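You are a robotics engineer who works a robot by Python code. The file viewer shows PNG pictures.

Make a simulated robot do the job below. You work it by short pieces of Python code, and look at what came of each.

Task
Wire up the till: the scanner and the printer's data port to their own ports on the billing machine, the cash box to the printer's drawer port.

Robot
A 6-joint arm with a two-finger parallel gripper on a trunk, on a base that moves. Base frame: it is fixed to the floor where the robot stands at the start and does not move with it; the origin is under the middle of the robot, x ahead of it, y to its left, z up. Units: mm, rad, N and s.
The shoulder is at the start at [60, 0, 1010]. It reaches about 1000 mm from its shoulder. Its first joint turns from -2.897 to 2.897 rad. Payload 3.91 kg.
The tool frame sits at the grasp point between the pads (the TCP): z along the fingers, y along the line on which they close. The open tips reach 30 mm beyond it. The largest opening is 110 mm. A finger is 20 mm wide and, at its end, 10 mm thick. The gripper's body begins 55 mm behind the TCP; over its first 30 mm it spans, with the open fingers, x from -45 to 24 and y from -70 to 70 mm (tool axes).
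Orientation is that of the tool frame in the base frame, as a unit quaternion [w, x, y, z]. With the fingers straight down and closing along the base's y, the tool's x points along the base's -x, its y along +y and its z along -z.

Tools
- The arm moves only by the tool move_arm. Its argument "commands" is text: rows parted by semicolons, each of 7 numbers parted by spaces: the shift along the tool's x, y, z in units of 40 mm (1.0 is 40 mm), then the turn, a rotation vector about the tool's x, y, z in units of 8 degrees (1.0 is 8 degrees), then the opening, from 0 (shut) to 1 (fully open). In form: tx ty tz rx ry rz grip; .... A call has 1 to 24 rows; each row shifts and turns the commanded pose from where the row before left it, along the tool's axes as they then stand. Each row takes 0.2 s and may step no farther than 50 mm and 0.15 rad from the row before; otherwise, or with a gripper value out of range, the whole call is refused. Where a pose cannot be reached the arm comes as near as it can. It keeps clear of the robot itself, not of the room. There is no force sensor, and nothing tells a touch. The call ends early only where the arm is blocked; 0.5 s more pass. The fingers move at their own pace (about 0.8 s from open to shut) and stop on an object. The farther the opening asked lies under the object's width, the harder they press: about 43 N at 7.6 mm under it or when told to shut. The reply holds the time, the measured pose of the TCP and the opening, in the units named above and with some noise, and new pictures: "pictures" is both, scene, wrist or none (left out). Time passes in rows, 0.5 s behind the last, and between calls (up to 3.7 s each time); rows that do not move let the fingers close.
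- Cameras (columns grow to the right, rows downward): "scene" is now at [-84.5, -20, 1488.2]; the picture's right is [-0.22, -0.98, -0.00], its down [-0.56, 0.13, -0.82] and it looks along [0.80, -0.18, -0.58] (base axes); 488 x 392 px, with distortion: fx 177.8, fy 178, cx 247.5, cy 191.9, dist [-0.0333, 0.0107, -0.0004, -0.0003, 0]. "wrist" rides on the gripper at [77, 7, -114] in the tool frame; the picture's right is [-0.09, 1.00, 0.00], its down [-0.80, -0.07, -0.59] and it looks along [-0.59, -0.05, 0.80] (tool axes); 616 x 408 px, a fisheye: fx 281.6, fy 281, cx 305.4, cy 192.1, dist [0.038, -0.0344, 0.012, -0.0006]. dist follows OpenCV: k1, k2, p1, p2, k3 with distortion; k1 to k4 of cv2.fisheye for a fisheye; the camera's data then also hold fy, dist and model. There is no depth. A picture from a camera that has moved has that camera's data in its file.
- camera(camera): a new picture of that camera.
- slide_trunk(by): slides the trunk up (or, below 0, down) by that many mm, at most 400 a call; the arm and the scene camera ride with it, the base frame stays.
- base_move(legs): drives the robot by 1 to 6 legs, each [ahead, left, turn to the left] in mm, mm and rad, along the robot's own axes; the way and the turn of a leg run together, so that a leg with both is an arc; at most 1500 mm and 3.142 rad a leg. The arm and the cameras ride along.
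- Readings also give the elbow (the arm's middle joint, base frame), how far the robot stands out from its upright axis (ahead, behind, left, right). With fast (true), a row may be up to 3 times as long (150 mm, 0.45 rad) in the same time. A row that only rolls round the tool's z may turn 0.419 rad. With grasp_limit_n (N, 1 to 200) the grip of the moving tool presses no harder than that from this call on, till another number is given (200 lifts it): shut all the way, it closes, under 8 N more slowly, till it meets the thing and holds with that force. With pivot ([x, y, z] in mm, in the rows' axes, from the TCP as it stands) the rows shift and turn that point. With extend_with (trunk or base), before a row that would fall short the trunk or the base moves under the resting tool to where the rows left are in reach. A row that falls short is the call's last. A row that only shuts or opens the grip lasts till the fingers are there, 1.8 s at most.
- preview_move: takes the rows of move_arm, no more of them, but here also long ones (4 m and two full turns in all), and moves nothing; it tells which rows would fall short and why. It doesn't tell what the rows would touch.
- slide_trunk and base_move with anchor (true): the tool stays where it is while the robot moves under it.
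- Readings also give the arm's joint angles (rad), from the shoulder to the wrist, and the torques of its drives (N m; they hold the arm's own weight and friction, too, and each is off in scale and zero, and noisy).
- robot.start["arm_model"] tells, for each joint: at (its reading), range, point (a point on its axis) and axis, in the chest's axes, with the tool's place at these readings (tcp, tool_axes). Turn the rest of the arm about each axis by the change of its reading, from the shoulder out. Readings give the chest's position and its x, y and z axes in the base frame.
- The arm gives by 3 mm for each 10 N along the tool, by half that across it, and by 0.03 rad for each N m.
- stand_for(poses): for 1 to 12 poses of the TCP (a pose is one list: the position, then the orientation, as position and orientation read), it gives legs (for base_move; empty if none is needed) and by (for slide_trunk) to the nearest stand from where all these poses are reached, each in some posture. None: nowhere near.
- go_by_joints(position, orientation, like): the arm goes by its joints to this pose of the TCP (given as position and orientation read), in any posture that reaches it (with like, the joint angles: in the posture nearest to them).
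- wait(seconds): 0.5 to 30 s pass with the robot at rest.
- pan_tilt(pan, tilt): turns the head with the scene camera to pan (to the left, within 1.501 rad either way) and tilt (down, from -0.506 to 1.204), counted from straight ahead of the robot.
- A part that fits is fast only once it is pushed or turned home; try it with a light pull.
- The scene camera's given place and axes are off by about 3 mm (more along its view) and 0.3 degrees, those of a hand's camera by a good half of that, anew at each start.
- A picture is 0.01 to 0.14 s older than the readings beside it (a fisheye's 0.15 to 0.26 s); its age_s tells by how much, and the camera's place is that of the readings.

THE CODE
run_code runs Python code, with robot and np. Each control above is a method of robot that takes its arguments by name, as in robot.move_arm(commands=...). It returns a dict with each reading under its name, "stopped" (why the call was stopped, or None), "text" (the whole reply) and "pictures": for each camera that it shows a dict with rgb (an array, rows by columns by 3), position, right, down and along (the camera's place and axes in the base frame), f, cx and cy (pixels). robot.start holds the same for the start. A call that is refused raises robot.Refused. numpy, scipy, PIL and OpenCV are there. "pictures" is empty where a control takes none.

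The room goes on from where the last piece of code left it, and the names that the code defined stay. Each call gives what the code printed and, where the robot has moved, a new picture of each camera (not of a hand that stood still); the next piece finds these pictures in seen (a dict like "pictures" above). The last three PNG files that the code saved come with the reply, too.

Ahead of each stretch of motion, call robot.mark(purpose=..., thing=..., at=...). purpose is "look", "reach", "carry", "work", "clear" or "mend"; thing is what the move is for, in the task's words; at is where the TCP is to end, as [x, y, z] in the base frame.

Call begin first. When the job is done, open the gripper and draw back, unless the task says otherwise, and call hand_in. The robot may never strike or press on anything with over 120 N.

Request:
begin()

```text
The code runs in /workdir/runs/start0.
t: 0.0
position: [242.7, -263.2, 1277.7]
orientation: [0.0, 0.001, 1.0, -0.001]
width: 110.1
joint angles: [0.757, 0.007, 0.0, 1.309, 0.0, 1.826, -0.756]
joint torques: [-0.08, -6.08, -0.31, -8.18, -1.0, 0.05, -0.01]
elbow: [26.1, 34.0, 1442.7]
trunk travel left (down, up): [-425.0, 115.0]
robot x, y, heading: [0.8, 1.8, 0.003]
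stands out: [340.0, 280.0, 280.0, 334.0]
chest position: [-0.1, 0.3, 1010.1]
chest axes: [[1.0, 0.0, 0.0001], [0.0, 1.0, 0.0005], [-0.0001, -0.0005, 1.0]]
head pan, tilt: [-0.222, 0.618]
at 0 s; pictures: scene, wrist
```

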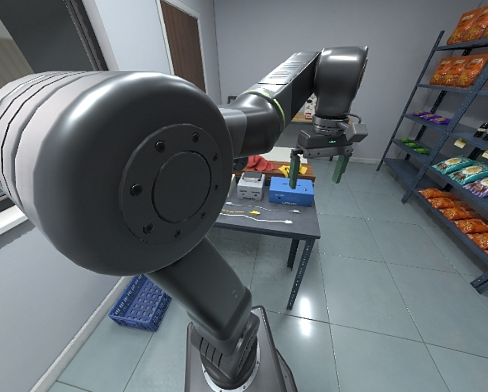

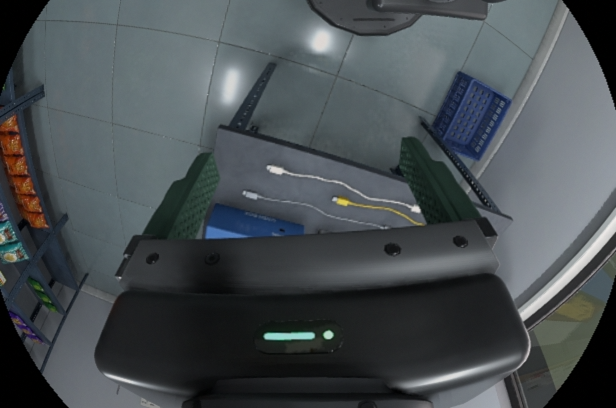

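```python
import json
from PIL import Image
s=robot.start
for k,v in s.items():
    if k!='pictures': print(k, v)
for k,p in s['pictures'].items():
    print(k,{a:b for a,b in p.items() if a!='rgb'})
    im=Image.fromarray(p['rgb']); im=im.resize((im.width*3,im.height*3),Image.LANCZOS); im.save(f'{k}0.png')
print([m for m in dir(robot) if not m.startswith('_')])
```

```text
stopped None
text t: 0.0
position: [242.7, -263.2, 1277.7]
orientation: [0.0, 0.001, 1.0, -0.001]
width: 110.1
joint angles: [0.757, 0.007, 0.0, 1.309, 0.0, 1.826, -0.756]
joint torques: [-0.08, -6.08, -0.31, -8.18, -1.0, 0.05, -0.01]
elbow: [26.1, 34.0, 1442.7]
trunk travel left (down, up): [-425.0, 115.0]
robot x, y, heading: [0.8, 1.8, 0.003]
stands out: [340.0, 280.0, 280.0, 334.0]
chest position: [-0.1, 0.3, 1010.1]
chest axes: [[1.0, 0.0, 0.0001], [0.0, 1.0, 0.0005], [-0.0001, -0.0005, 1.0]]
head pan, tilt: [-0.222, 0.618]
t 0.0
position [242.7, -263.2, 1277.7]
orientation [0.0, 0.001, 1.0, -0.001]
width 110.1
joint angles [0.757, 0.007, 0.0, 1.309, 0.0, 1.826, -0.756]
joint torques [-0.08, -6.08, -0.31, -8.18, -1.0, 0.05, -0.01]
elbow [26.1, 34.0, 1442.7]
trunk travel left (down, up) [-425.0, 115.0]
robot x, y, heading [0.8, 1.8, 0.003]
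stands out [340.0, 280.0, 280.0, 334.0]
chest position [-0.1, 0.3, 1010.1]
chest axes [[1.0, 0.0, 0.0001], [0.0, 1.0, 0.0005], [-0.0001, -0.0005, 1.0]]
head pan, tilt [-0.222, 0.618]
arm_model {'at': [0.75765, 0.00628, 0.0, 1.30882, 0.00017, 1.82596, -0.7559], 'range': [[-2.86234, 2.86234], [-1.46608, 2.05949], [0.0, 0.0], [0.03491, 2.6529], [-2.86234, 2.86234], [-2.00713, 2.00713], [-3.00197, 3.00197]], 'point': [[60.1, 0.4, -179.9], [60.1, 0.5, 0.1], [60.7, 0.0, 129.1], [25.8, 33.2, 430.4], [116.0, -52.1, 411.2], [243.3, -262.1, 473.2], [243.3, -262.2, 403.2]], 'axis': [[-0.0001, -0.0005, -1.0], [0.6872, 0.7265, -0.0004], [0.0, 0.0, 0.0], [0.6872, 0.7265, -0.0004], [0.7029, -0.6648, 0.2531], [0.6872, 0.7265, -0.0003], [0.0003, -0.0007, -1.0]], 'slides': [False, False, False, False, False, False, False], 'tcp': [243.4, -262.3, 268.2], 'tool_axes': [[-1.0, 0.0017, -0.0004], [0.0017, 1.0, -0.0007], [0.0003, -0.0007, -1.0]]}
scene {'position': array([ -84.5,  -20. , 1488.2]), 'right': array([-2.197e-01, -9.756e-01, -5.000e-04]), 'down': array([-0.5646,  0.1275, -0.8155]), 'along': array([ 0.7956, -0.1789, -0.5788]), 'f': 177.8, 'cx': 247.5, 'cy': 191.9, 'fy': 178.0, 'dist': array([-0.0333,  0.0107, -0.0004, -0.0003,  0.    ]), 'model': 'radial', 'age_s': 0.101}
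wrist {'position': array([ 166. , -256. , 1391.4]), 'right': array([ 8.910e-02,  9.961e-01, -3.000e-04]), 'down': array([ 0.7997, -0.0714,  0.5962]), 'along': array([ 0.5937, -0.0535, -0.8028]), 'f': 281.6, 'cx': 305.4, 'cy': 192.1, 'fy': 281.0, 'dist': array([ 0.038 , -0.0344,  0.012 , -0.0006]), 'model': 'fisheye', 'age_s': 0.191}
['Refused', 'start']
at 0 s; pictures: scene0.png, wrist0.png
```

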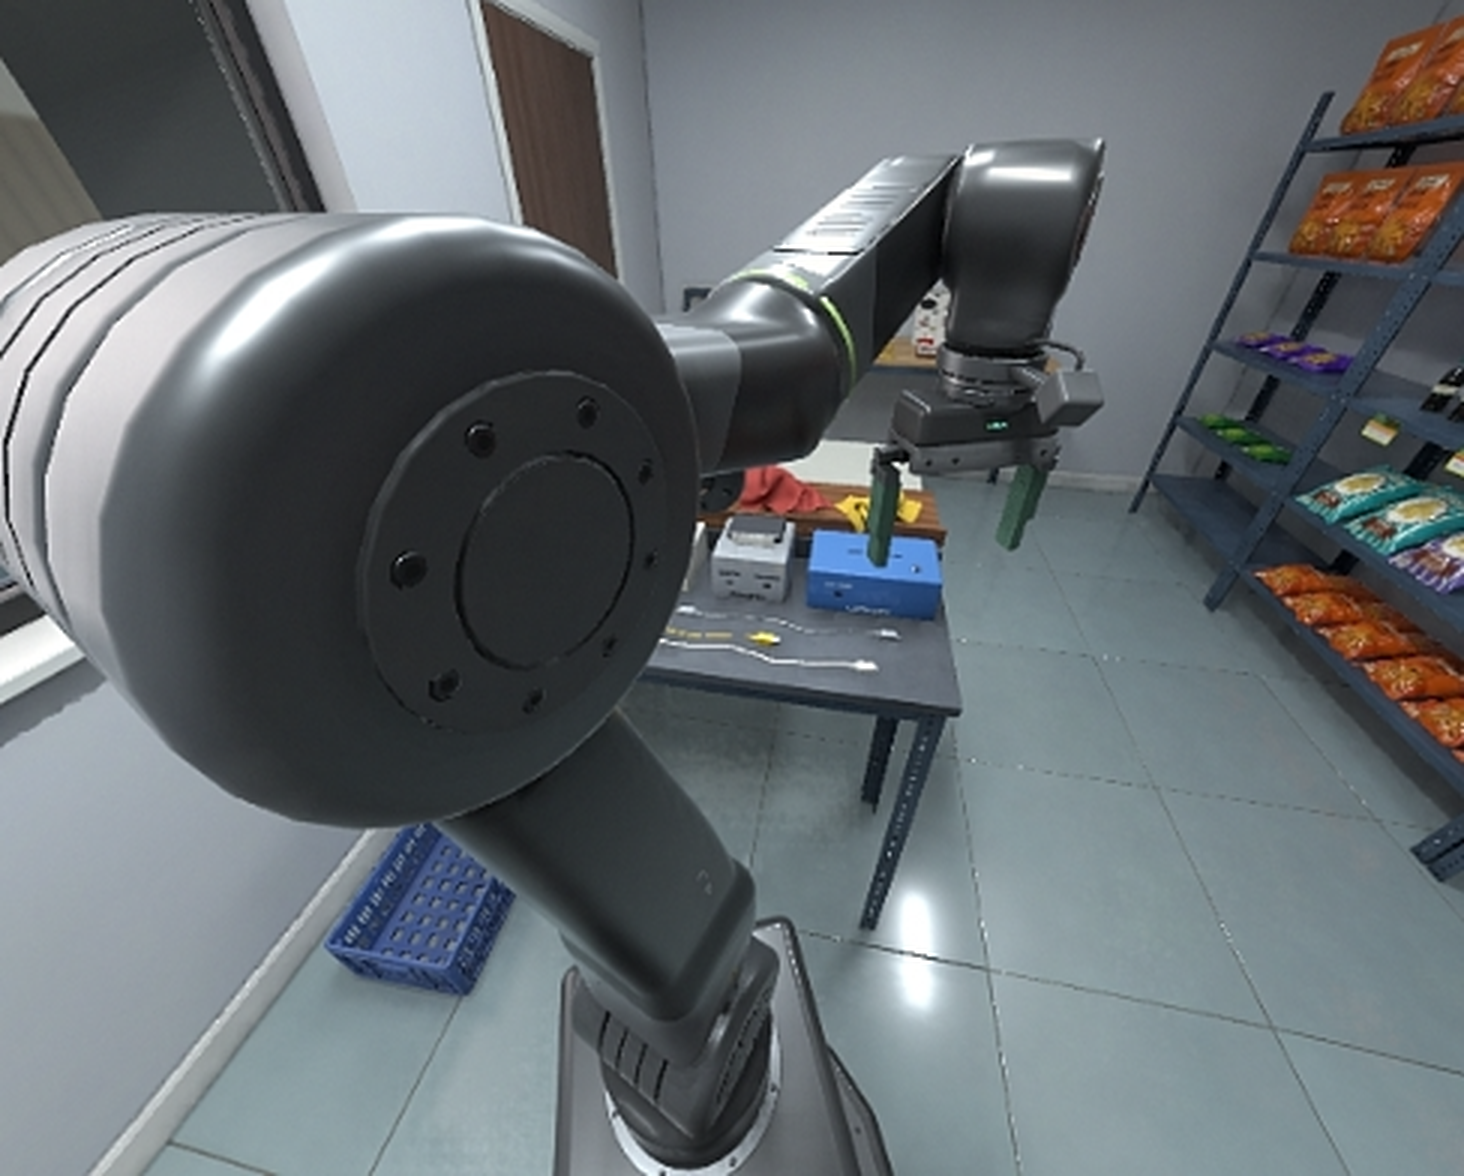

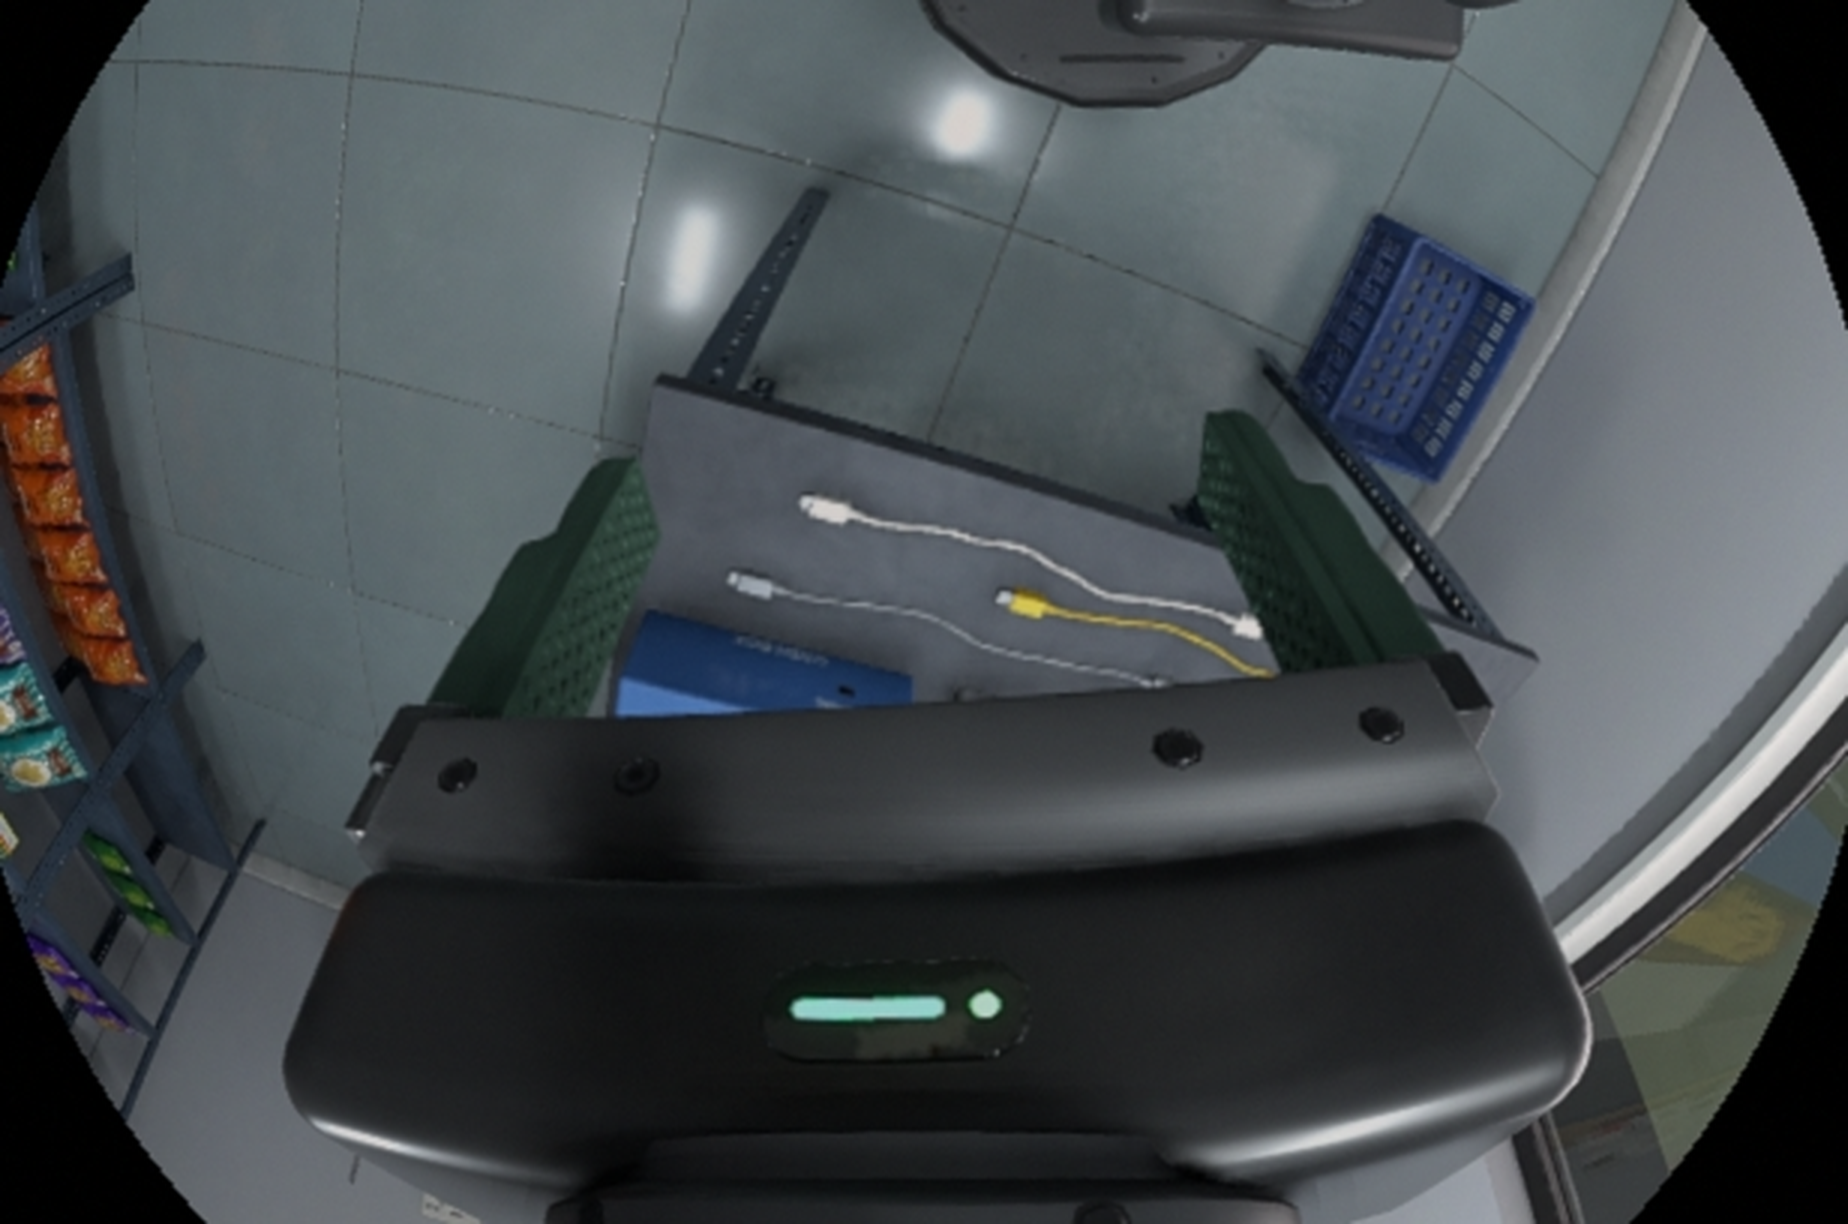

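```python
import cv2
from scipy.spatial.transform import Rotation as Rot
np.set_printoptions(precision=3,suppress=True)
def Kof(p): return np.array([[p['f'],0,p['cx']],[0,p.get('fy',p['f']),p['cy']],[0,0,1.]])
def Rof(p):
    R=np.array([p['right'],p['down'],p['along']]).T
    u,_,vt=np.linalg.svd(R); return u@vt
def ray(p,uv):
    uv=np.array(uv,float).reshape(-1,1,2)
    if p['model']=='fisheye':
        x=(uv[:,0,0]-p['cx'])/p['f']; y=(uv[:,0,1]-p['cy'])/p['fy']
        rd=np.hypot(x,y)+1e-12; th=rd.copy(); k=p['dist']
        for _ in range(20):
            f=th*(1+k[0]*th**2+k[1]*th**4+k[2]*th**6+k[3]*th**8)-rd
            df=1+3*k[0]*th**2+5*k[1]*th**4+7*k[2]*th**6+9*k[3]*th**8
            th-=f/df
        d=np.c_[np.sin(th)*x/rd,np.sin(th)*y/rd,np.cos(th)]
    else:
        n=cv2.undistortPoints(uv,Kof(p),np.array(p['dist'])).reshape(-1,2)
        d=np.c_[n,np.ones(len(n))]; d/=np.linalg.norm(d,axis=1)[:,None]
    d=d@Rof(p).T
    return d[0] if len(d)==1 else d
def proj(p,X):
    X=np.array(X,float); one=X.ndim==1; X=X.reshape(-1,3)
    c=(X-p['position'])@Rof(p); k=p['dist']
    if p['model']=='fisheye':
        r=np.hypot(c[:,0],c[:,1])+1e-12; th=np.arctan2(r,c[:,2])
        rd=th*(1+k[0]*th**2+k[1]*th**4+k[2]*th**6+k[3]*th**8)
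        x=rd*c[:,0]/r; y=rd*c[:,1]/r
    else:
        a=c[:,0]/c[:,2]; b=c[:,1]/c[:,2]; r2=a*a+b*b
        g=1+k[0]*r2+k[1]*r2**2+k[4]*r2**3
        x=a*g+2*k[2]*a*b+k[3]*(r2+2*a*a); y=b*g+k[2]*(r2+2*b*b)+2*k[3]*a*b
    uv=np.c_[x*p['f']+p['cx'],y*p['fy']+p['cy']]
    return uv[0] if one else uv
def tri(obs):
    A=np.zeros((3,3));b=np.zeros(3)
    for p,uv in obs:
        d=ray(p,uv); M=np.eye(3)-np.outer(d,d); A+=M; b+=M@p['position']
    X=np.linalg.solve(A,b)
    return X,[np.round(proj(p,X)-np.array(uv),1) for p,uv in obs]
def onz(p,uv,z):
    d=ray(p,uv); return p['position']+d*(z-p['position'][2])/d[2]
def onplane(p,uv,P0,n):
    d=ray(p,uv); return p['position']+d*np.dot(P0-p['position'],n)/np.dot(d,n)
S0=s['pictures']['scene'];W0=s['pictures']['wrist']
def u3(a,b,k=3): return ((a+.5)/k-.5,(b+.5)/k-.5)
for n,a,b in [('white R',(866,664),(825,508)),('corner',(960,712),(657,385)),('yel',(765,637),(1025,602)),('grey R',(886,634),(752,584)),('grey L',(686,610),(1155,682)),('cash port',(838,594),(846,691)),('leg',(868,928),(818,190))]:
    print(n,*tri([(S0,u3(*a)),(W0,u3(*b))]))
```

```text
white R [ 483.301 -352.521  868.56 ] [array([-0.1, -0.1]), array([-0.2, -0.2])]
corner [ 382.743 -468.406  836.999] [array([-0.8, -0.3]), array([-1.4, -1. ])]
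yel [ 584.243 -208.18   868.212] [array([-0.1, -0.1]), array([-0.1, -0.2])]
grey R [ 556.858 -424.568  855.784] [array([-0., -0.]), array([-0., -0.])]
grey L [704.493 -87.02  852.052] [array([0.2, 0.3]), array([0.3, 0.7])]
cash port [ 635.692 -357.34   900.425] [array([-0.3, -0.3]), array([-0.5, -0.8])]
leg [ 395.763 -438.565   27.932] [array([-0.7, -0.4]), array([-0.9, -0.7])]
at 0 s; pictures: none, as the robot has not moved
```

```python
from PIL import ImageDraw
def topdown(p,z,xr,yr,res=1.0,grid=100):
    xs=np.arange(xr[1],xr[0],-res); ys=np.arange(yr[1],yr[0],-res)
    Y,X=np.meshgrid(ys,xs); P=np.c_[X.ravel(),Y.ravel(),np.full(X.size,z)]
    uv=proj(p,P).astype(np.float32)
    im=cv2.remap(p['rgb'],uv[:,0].reshape(X.shape),uv[:,1].reshape(X.shape),cv2.INTER_CUBIC)
    im=Image.fromarray(im); d=ImageDraw.Draw(im)
    if grid:
        for x in range(int(np.ceil(xr[0]/grid))*grid,int(xr[1]),grid):
            r=(xr[1]-x)/res; d.line([(0,r),(8,r)],fill='red'); d.text((10,r-5),str(x),fill='red')
            for y in range(int(np.ceil(yr[0]/grid))*grid,int(yr[1]),grid):
                c=(yr[1]-y)/res; d.line([(c-3,r),(c+3,r)],fill='red'); d.line([(c,r-3),(c,r+3)],fill='red')
        for y in range(int(np.ceil(yr[0]/grid))*grid,int(yr[1]),grid):
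            c=(yr[1]-y)/res; d.text((c-10,2),str(y),fill='red')
    return im
topdown(W0,850,(200,1200),(-700,800)).save('a.png')
topdown(S0,850,(200,1200),(-700,800)).save('b.png')
Image.fromarray(S0['rgb'][140:250,210:330]).resize((1320,1210),Image.BICUBIC).save('c.png')
```

```text
at 0 s; pictures: a.png, b.png, c.png
```

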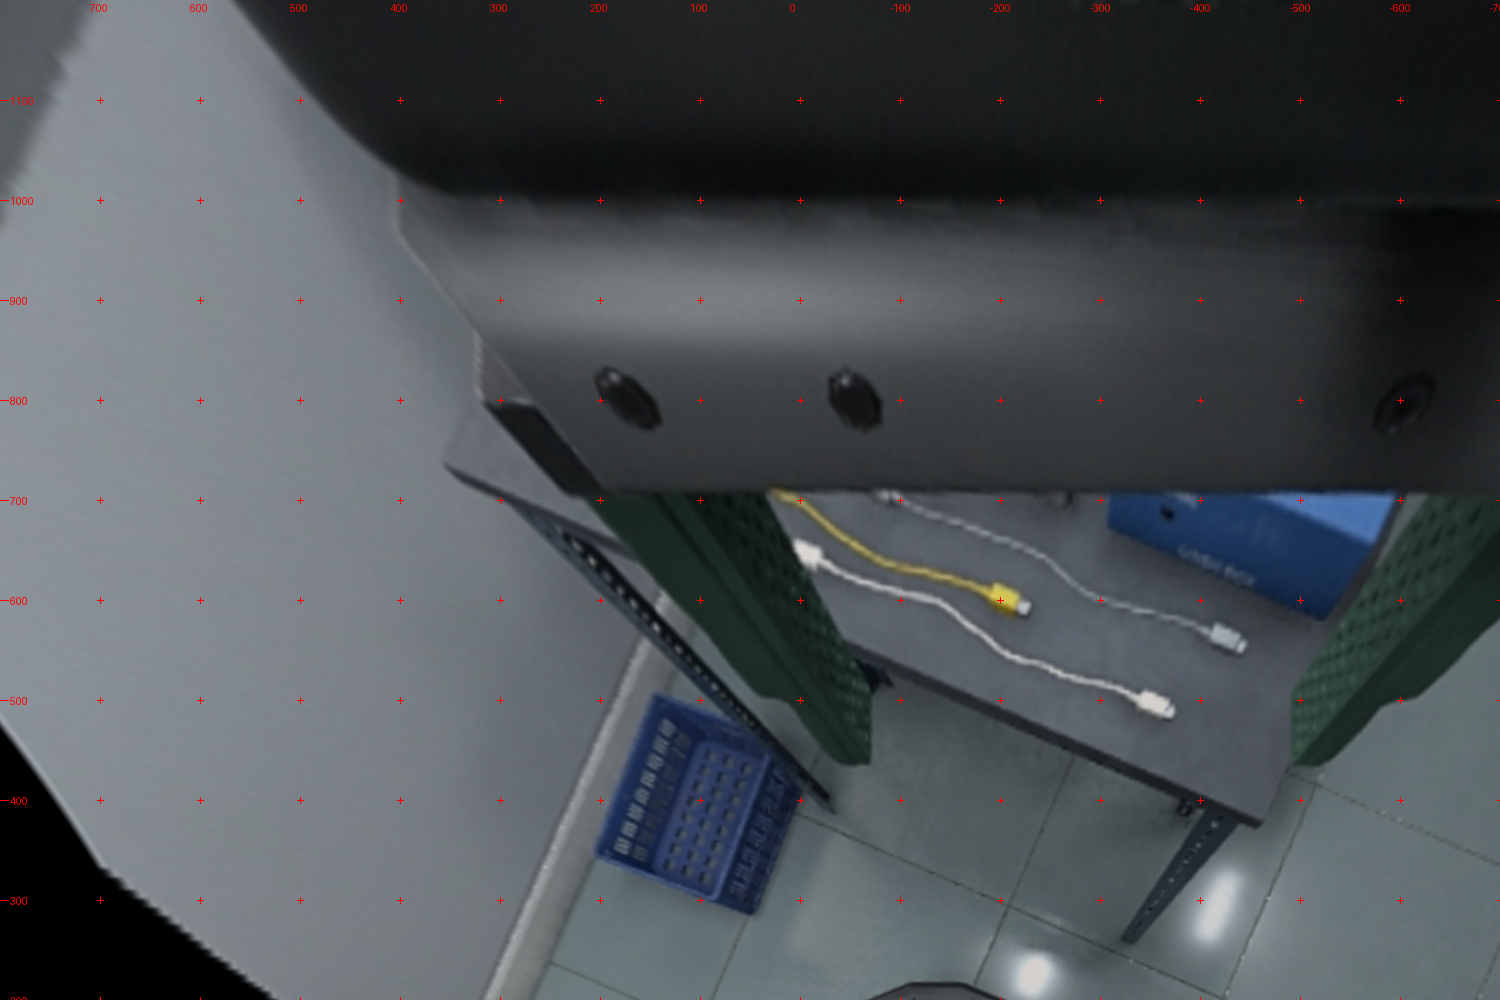

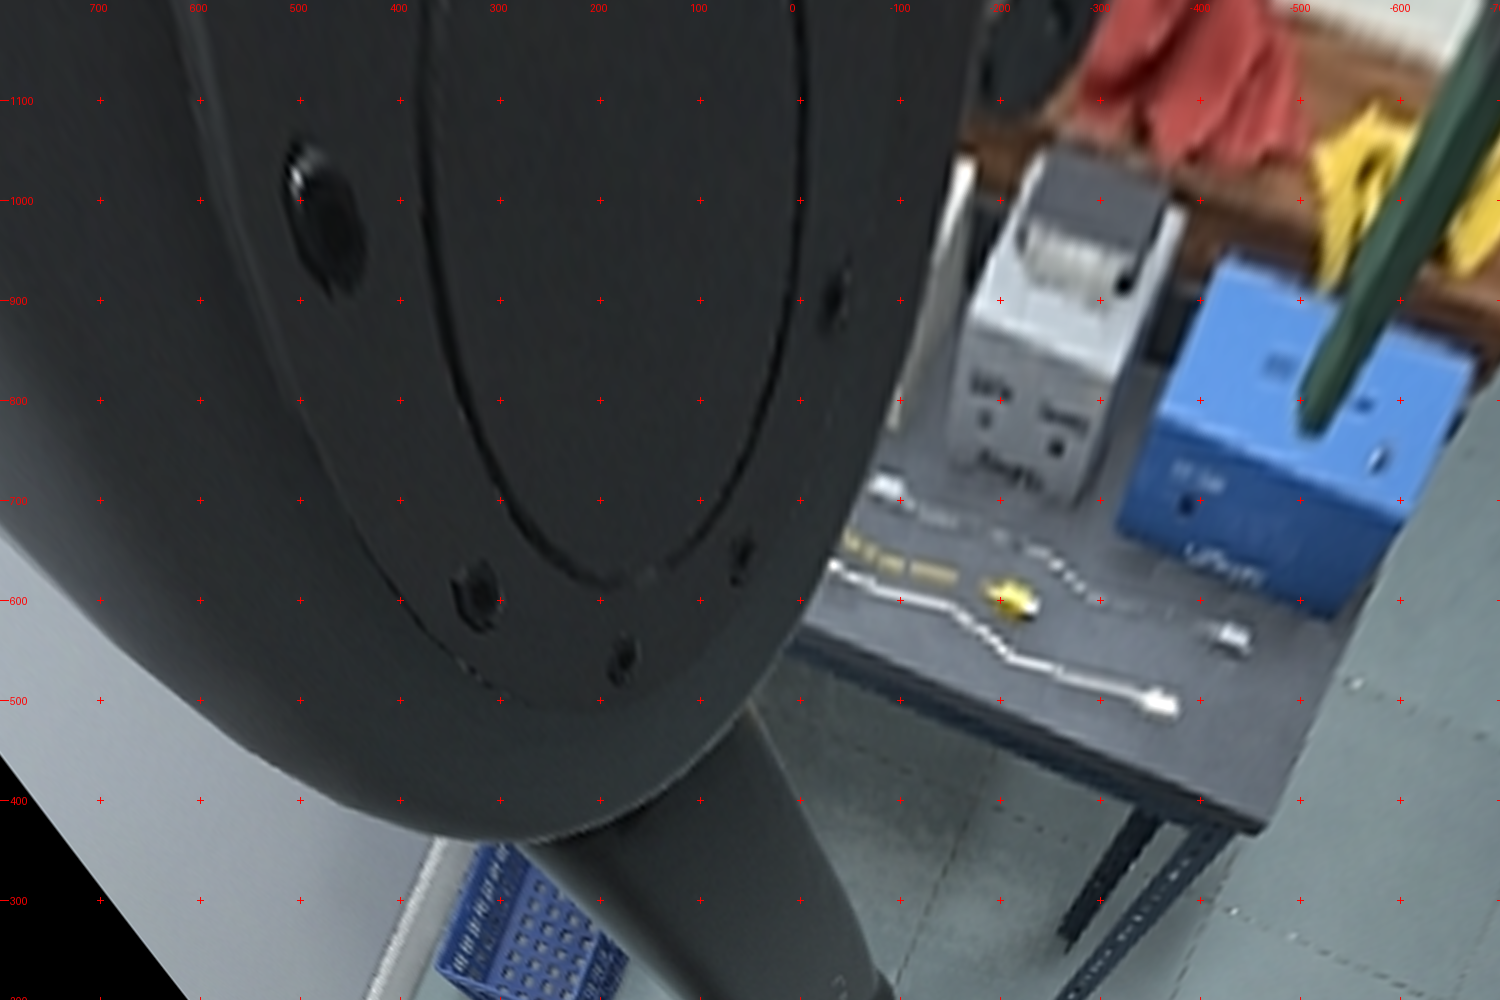

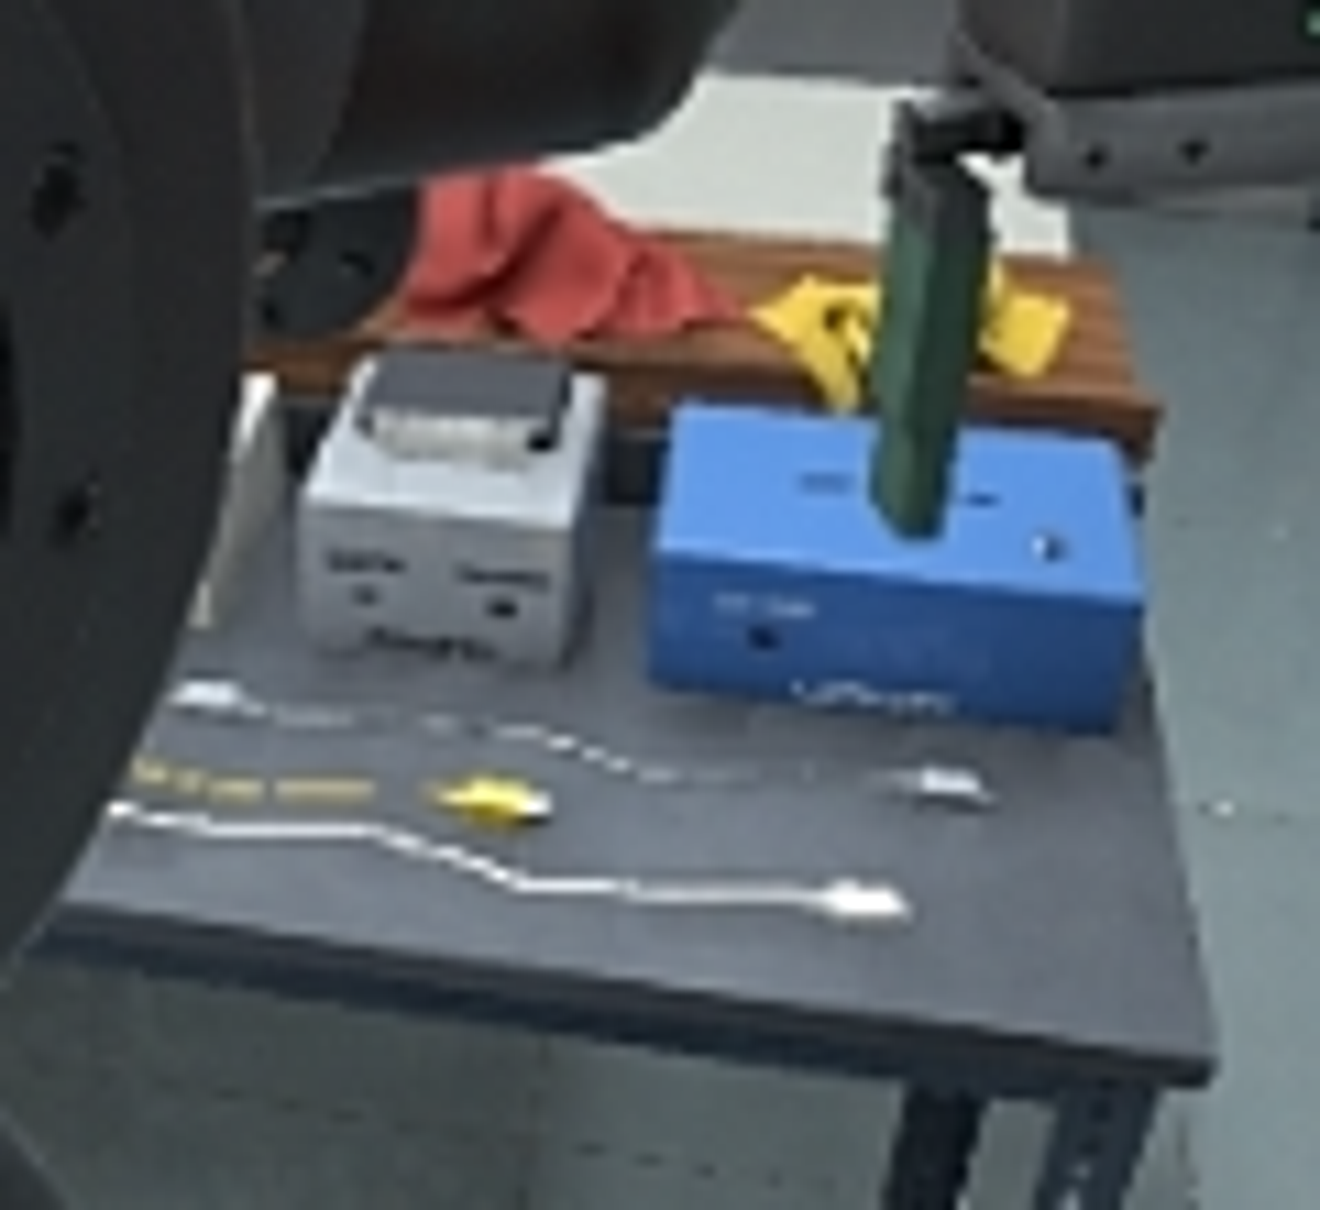

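```python
ang=np.radians(-23.2)
U=np.array([np.cos(ang),np.sin(ang),0]);V=np.array([-np.sin(ang),np.cos(ang),0]);Z=np.array([0,0,1.])
def uvz(P): P=np.array(P); return np.array([P@U,P@V,P@Z]).T
def xyz(u,v,z): return u*U+v*V+z*Z
for px,z in [((1378,215),100),((1535,300),100),((1440,480),100),((1265,355),0),((1560,300),0)]:
    print(uvz(onz(W0,u3(*px),z)))
goal=xyz(80,170,0); t=ang
c,s_=np.cos(-t/2),np.sin(-t/2); k=np.sin(t/2)/(t/2)
leg=[(goal[0]*c-goal[1]*s_)/k,(goal[0]*s_+goal[1]*c)/k,t]
print(goal,leg)
```

```text
[229.964 613.036 100.   ]
[ 208.416 1008.438  100.   ]
[ 615.142 1036.297  100.   ]
[556.389 596.997   0.   ]
[ 173.712 1161.798    0.   ]
[140.501 124.738   0.   ] [np.float64(113.32184572004017), np.float64(151.47424439175566), np.float64(-0.40491638646268446)]
at 0 s; pictures: none, as the robot has not moved
```

```python
robot.mark(purpose="reach",thing="the leads and ports of the till",at=[260,-213,1278])
r=robot.base_move(legs=[[float(x) for x in leg]])
print(r['text'])
```

```text
t: 1.7
position: [261.3, -209.0, 1277.2]
orientation: [0.0, 0.199, 0.98, 0.001]
width: 110.1
joint angles: [0.757, 0.007, 0.0, 1.309, 0.0, 1.826, -0.756]
joint torques: [-0.04, -6.43, -0.37, -8.11, -0.89, 0.1, -0.05]
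elbow: [176.6, 146.3, 1440.5]
trunk travel left (down, up): [-425.0, 115.0]
robot x, y, heading: [139.8, 125.4, -0.405]
stands out: [340.0, 280.0, 280.0, 334.0]
chest position: [139.7, 126.7, 1010.3]
chest axes: [[0.9215, -0.3885, 0.0005], [0.3885, 0.9215, 0.001], [-0.0008, -0.0007, 1.0]]
head pan, tilt: [-0.222, 0.618]
at 2 s; pictures: scene, wrist
```

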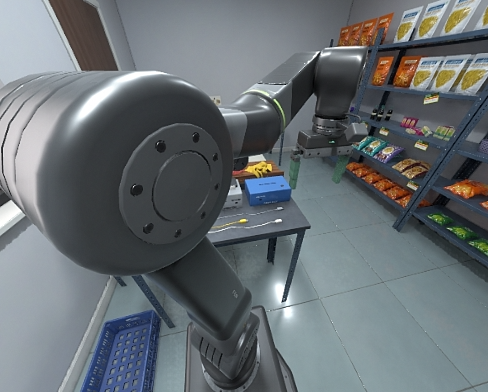

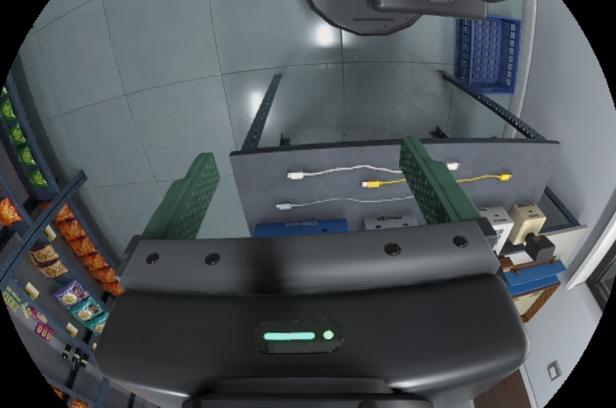

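```python
W1=seen['wrist'];S1=seen['scene']
def top2(p,z,ur,vr,res=1.0,grid=50):
    us=np.arange(ur[1],ur[0],-res); vs=np.arange(vr[1],vr[0],-res)
    Vv,Uu=np.meshgrid(vs,us); P=Uu.ravel()[:,None]*U+Vv.ravel()[:,None]*V+z*Z
    uv=proj(p,P).astype(np.float32)
    im=cv2.remap(p['rgb'],uv[:,0].reshape(Uu.shape),uv[:,1].reshape(Uu.shape),cv2.INTER_CUBIC)
    im=Image.fromarray(im); d=ImageDraw.Draw(im)
    if grid:
        for x in range(int(np.ceil(ur[0]/grid))*grid,int(ur[1]),grid):
            r=(ur[1]-x)/res; d.line([(0,r),(8,r)],fill='red'); d.text((10,r-5),str(x),fill='red')
            for y in range(int(np.ceil(vr[0]/grid))*grid,int(vr[1]),grid):
                c=(vr[1]-y)/res; d.line([(c-2,r),(c+2,r)],fill='red'); d.line([(c,r-2),(c,r+2)],fill='red')
        for y in range(int(np.ceil(vr[0]/grid))*grid,int(vr[1]),grid):
            c=(vr[1]-y)/res; d.text((c-10,2),str(y),fill='red')
    return im
top2(W1,855,(480,1100),(-320,700),0.6).save('a.png')
Image.fromarray(W1['rgb'][120:320,220:600][::-1,::-1]).resize((380*5,200*5),Image.BICUBIC).save('b.png')
```

```text
at 2 s; pictures: a.png, b.png
```

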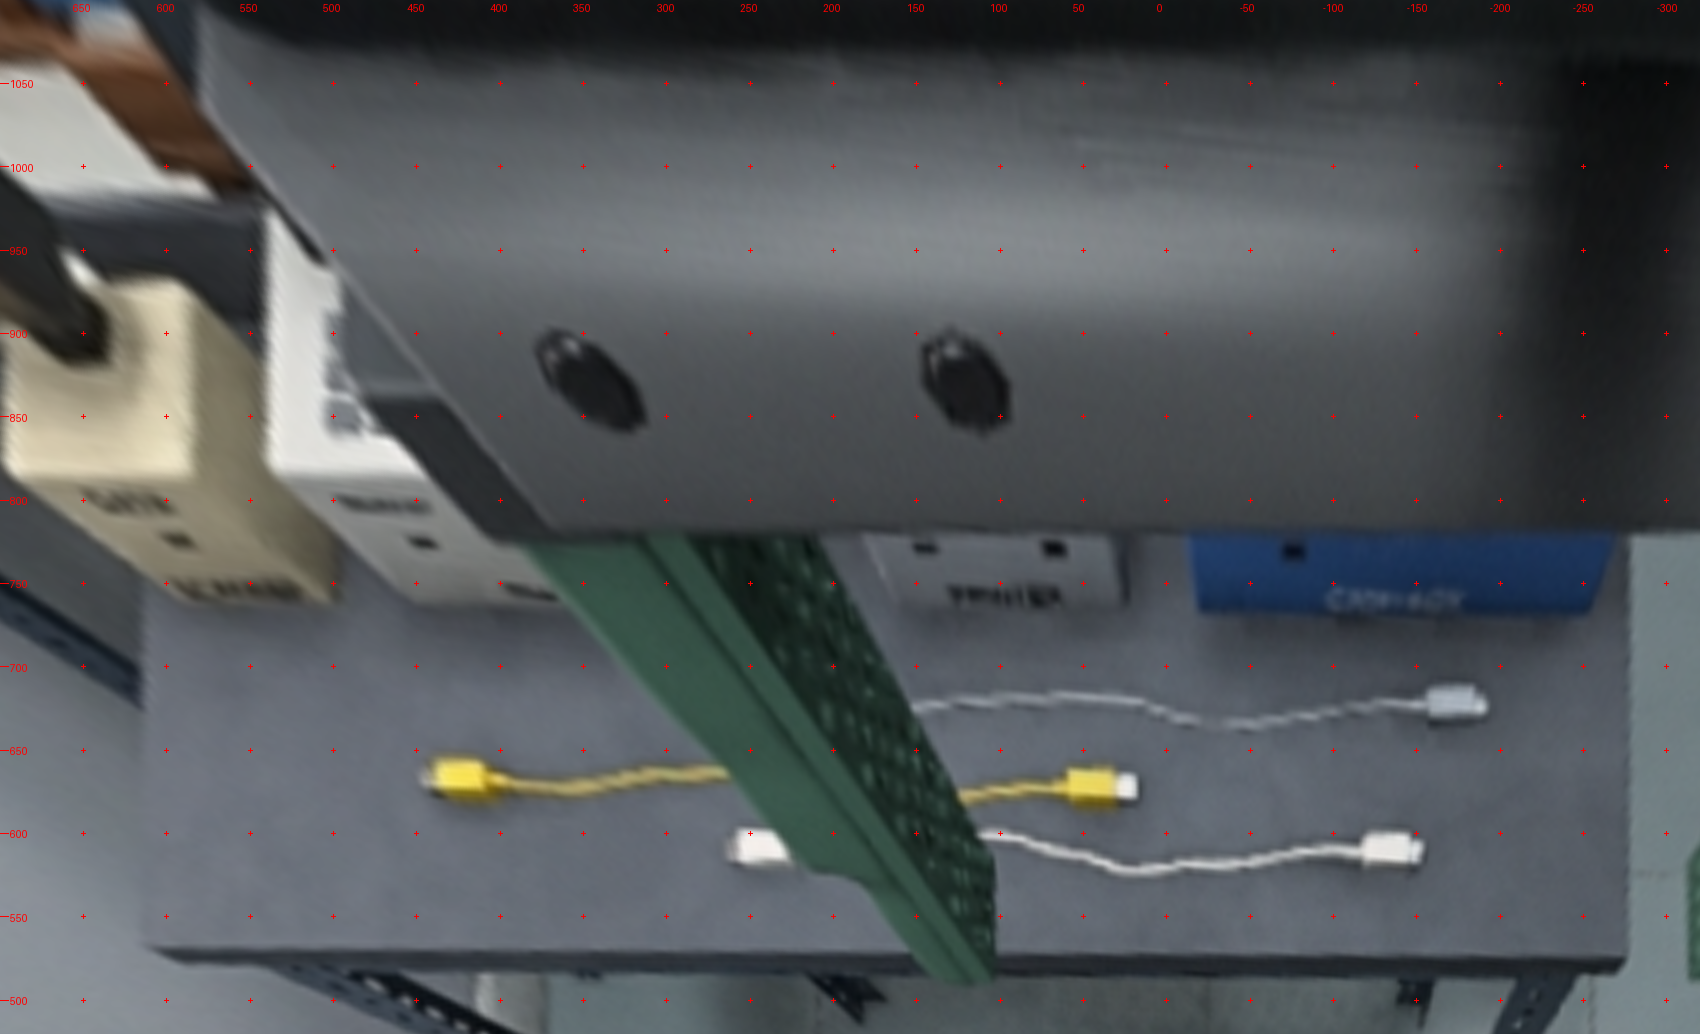

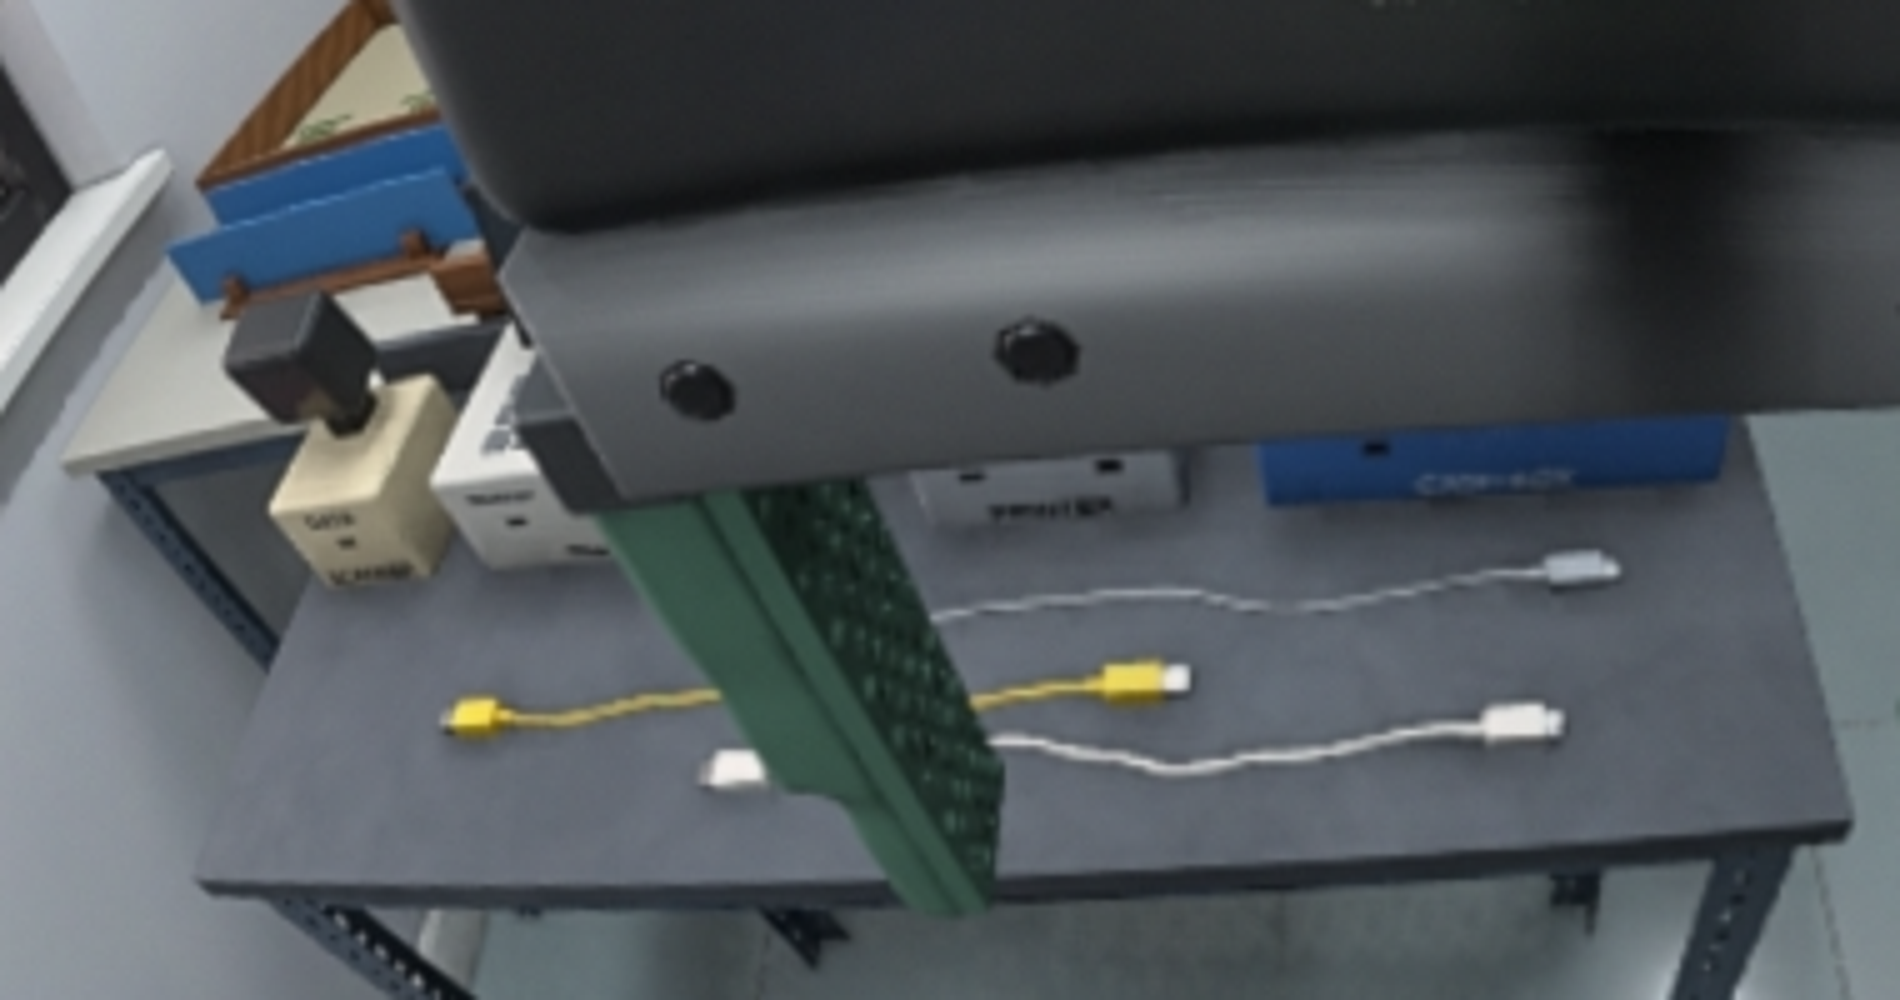

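```python
def q2R(q): return Rot.from_quat([q[1],q[2],q[3],q[0]]).as_matrix()
def R2q(R):
    q=Rot.from_matrix(R).as_quat(); return [float(q[3]),float(q[0]),float(q[1]),float(q[2])]
def Rtool(yaw_deg,tilt_deg,roll_deg=0):
    # heading (direction the held plug points) measured from +U toward +V; fingers lean forward by tilt
    a=np.radians(yaw_deg); th=np.radians(tilt_deg)
    h=np.cos(a)*U+np.sin(a)*V; l=np.cross(Z,h)
    z=np.sin(th)*h-np.cos(th)*Z; x=-np.cos(th)*h-np.sin(th)*Z
    R=np.array([x,l,z]).T
    return Rot.from_rotvec(h*np.radians(roll_deg)).as_matrix()@R
R0=q2R(s['orientation']); 
CAM_P=R0.T@(W0['position']-np.array(s['position'])); CAM_R=R0.T@Rof(W0)
print(CAM_P,CAM_R)
R1=q2R(r['orientation']); print(R1.T@(W1['position']-np.array(r['position'])),R1.T@Rof(W1))
def fakecam(P,R):
    p=dict(W0); p['position']=P+R@CAM_P; M=R@CAM_R; p['right'],p['down'],p['along']=M.T; return p
pts={'scan':(735,540,900),'b1':(735,410,900),'b2':(735,330,900),'b3':(735,250,900),'pD':(735,130,900),'pDr':(735,55,900),'cash':(735,-75,900),
'gR':(678,-185,855),'gL':(670,215,855),'yR':(628,22,855),'yL':(634,440,855),'wR':(590,-150,855),'wL':(592,260,855)}
ims=[]
for cand in [((590,200,1010),40),((600,170,1020),42),((600,230,1000),42),((610,280,1000),42)]:
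    P=xyz(*cand[0]);R=Rtool(0,cand[1]); c=fakecam(P,R)
    im=Image.fromarray(W1['rgb']).copy(); d=ImageDraw.Draw(im)
    for n,q in pts.items():
        a=proj(c,xyz(*q)); d.ellipse([a[0]-3,a[1]-3,a[0]+3,a[1]+3],fill='red'); d.text((a[0]+3,a[1]+3),n,fill='yellow')
    ims.append(np.array(im))
Image.fromarray(np.vstack([np.hstack(ims[:2]),np.hstack(ims[2:])])).save('a.png')
```

```text
[  76.714    6.819 -113.714] [[-0.087 -0.8   -0.594]
 [ 0.996 -0.071 -0.051]
 [-0.002 -0.596  0.803]]
[  77.477    6.629 -113.856] [[-0.088 -0.8   -0.593]
 [ 0.996 -0.07  -0.053]
 [ 0.001 -0.596  0.803]]
at 2 s; pictures: a.png
```

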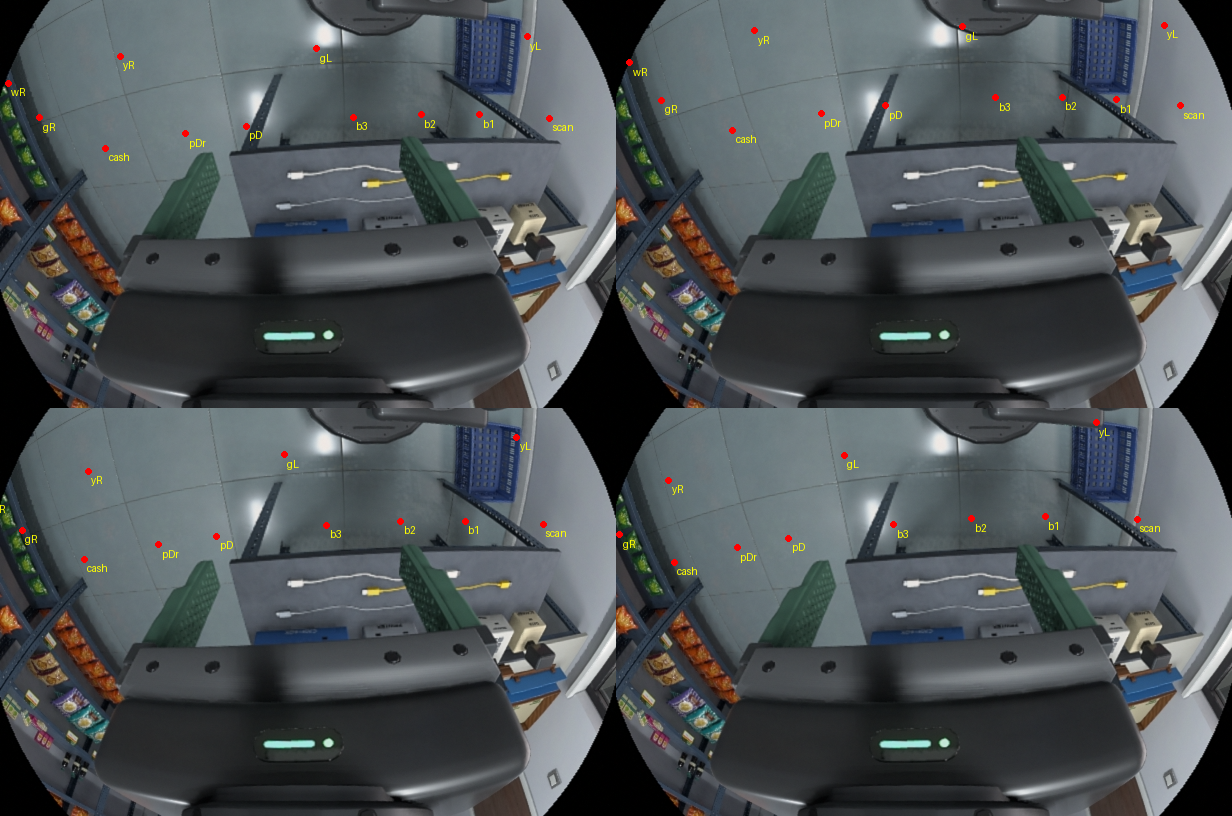

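```python
from scipy.spatial.transform import Slerp
CMD={'P':np.array(r['position']),'R':Rtool(np.degrees(-0.402-ang),0),'g':1.0}
LOG=[]
def rows_for(wps,step=42,rstep=0.135,start=None):
    # wps: list of (P,R,g[,step]) ; straight pieces, corners as given
    P,R,g=start or (CMD['P'].copy(),CMD['R'].copy(),CMD['g']); rows=[]
    for w in wps:
        P2,R2,g2=w[0],w[1],w[2]; st=w[3] if len(w)>3 else step
        rv=Rot.from_matrix(R.T@R2).as_rotvec()
        n=max(1,int(np.ceil(max(np.linalg.norm(P2-P)/st,np.linalg.norm(rv)/rstep)-1e-9)))
        P0,Rs,g0=P.copy(),R.copy(),g
        for i in range(1,n+1):
            Pn=P0+(P2-P0)*i/n; Rn=Rs@Rot.from_rotvec(rv*i/n).as_matrix()
            t=R.T@(Pn-P)/40; w_=Rot.from_matrix(R.T@Rn).as_rotvec()/np.radians(8)
            rows.append(list(t)+list(w_)+[g0+(g2-g0)*i/n]); P,R=Pn,Rn
        g=g2
    return rows,(P,R,g)
def txt(rows): return '; '.join(' '.join(f'{x:.5f}' for x in row) for row in rows)
def report(r):
    P=np.array(r['position']);R=q2R(r['orientation'])
    print('t',r['t'],'stopped',r['stopped'],'uvz',uvz(P),'err uvz',uvz(P-CMD['P']),'rot err deg(uvz)',uvz(np.degrees(Rot.from_matrix(R@CMD['R'].T).as_rotvec())),'w',r['width'])
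    print(' q',r['joint angles'],'tau',r['joint torques'],'chest',r['chest position'])
def go(wps,pictures='wrist',step=42,rstep=0.135,**kw):
    rows,end=rows_for(wps,step,rstep)
    assert len(rows)<=24,len(rows)
    r=robot.move_arm(commands=txt(rows),pictures=pictures,**kw)
    CMD['P'],CMD['R'],CMD['g']=end
    LOG.append(r); report(r)
    extra=[l for l in r['text'].split('\n') if l.split(':')[0] not in s]
    if extra: print(extra)
    return r
def prev(wps,**k):
    rows,end=rows_for(wps,**k); print(len(rows),robot.preview_move(commands=txt(rows))['text'])
def up(p,box=None,k=3,name='a.png',marks=None,gamma=1):
    # upright enlarged crop of a wrist picture; box in raw pixels (x0,y0,x1,y1)
    x0,y0,x1,y1=box or (0,0,616,260)
    a=p['rgb'][y0:y1,x0:x1][::-1,::-1]
    im=Image.fromarray(np.ascontiguousarray(a)).resize(((x1-x0)*k,(y1-y0)*k),Image.BICUBIC); im.save(name); return im
w=[(xyz(575,215,1010),Rtool(0,35),1.0)]
prev(w)
robot.mark(purpose="look",thing="ports and plugs of the till",at=[float(x) for x in w[0][0]])
r=go(w)
W2=r['pictures']['wrist']; up(W2)
```

```text
12 every row is in reach
t 4.6 stopped None uvz [ 575.471  217.707 1012.3  ] err uvz [0.471 2.707 2.3  ] rot err deg(uvz) [-0.242  0.04   0.151] w 110.1
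 q [-0.284, 0.269, 0.0, 2.077, -0.698, 0.262, 0.918] tau [0.43, -9.9, -0.46, -5.23, -0.6, -0.43, -0.04] chest [141.1, 127.6, 1009.6]
["joints allow a turn about the tool's z of: [2.094, -3.84]"]
at 5 s; pictures: scene, wrist, a.png
```

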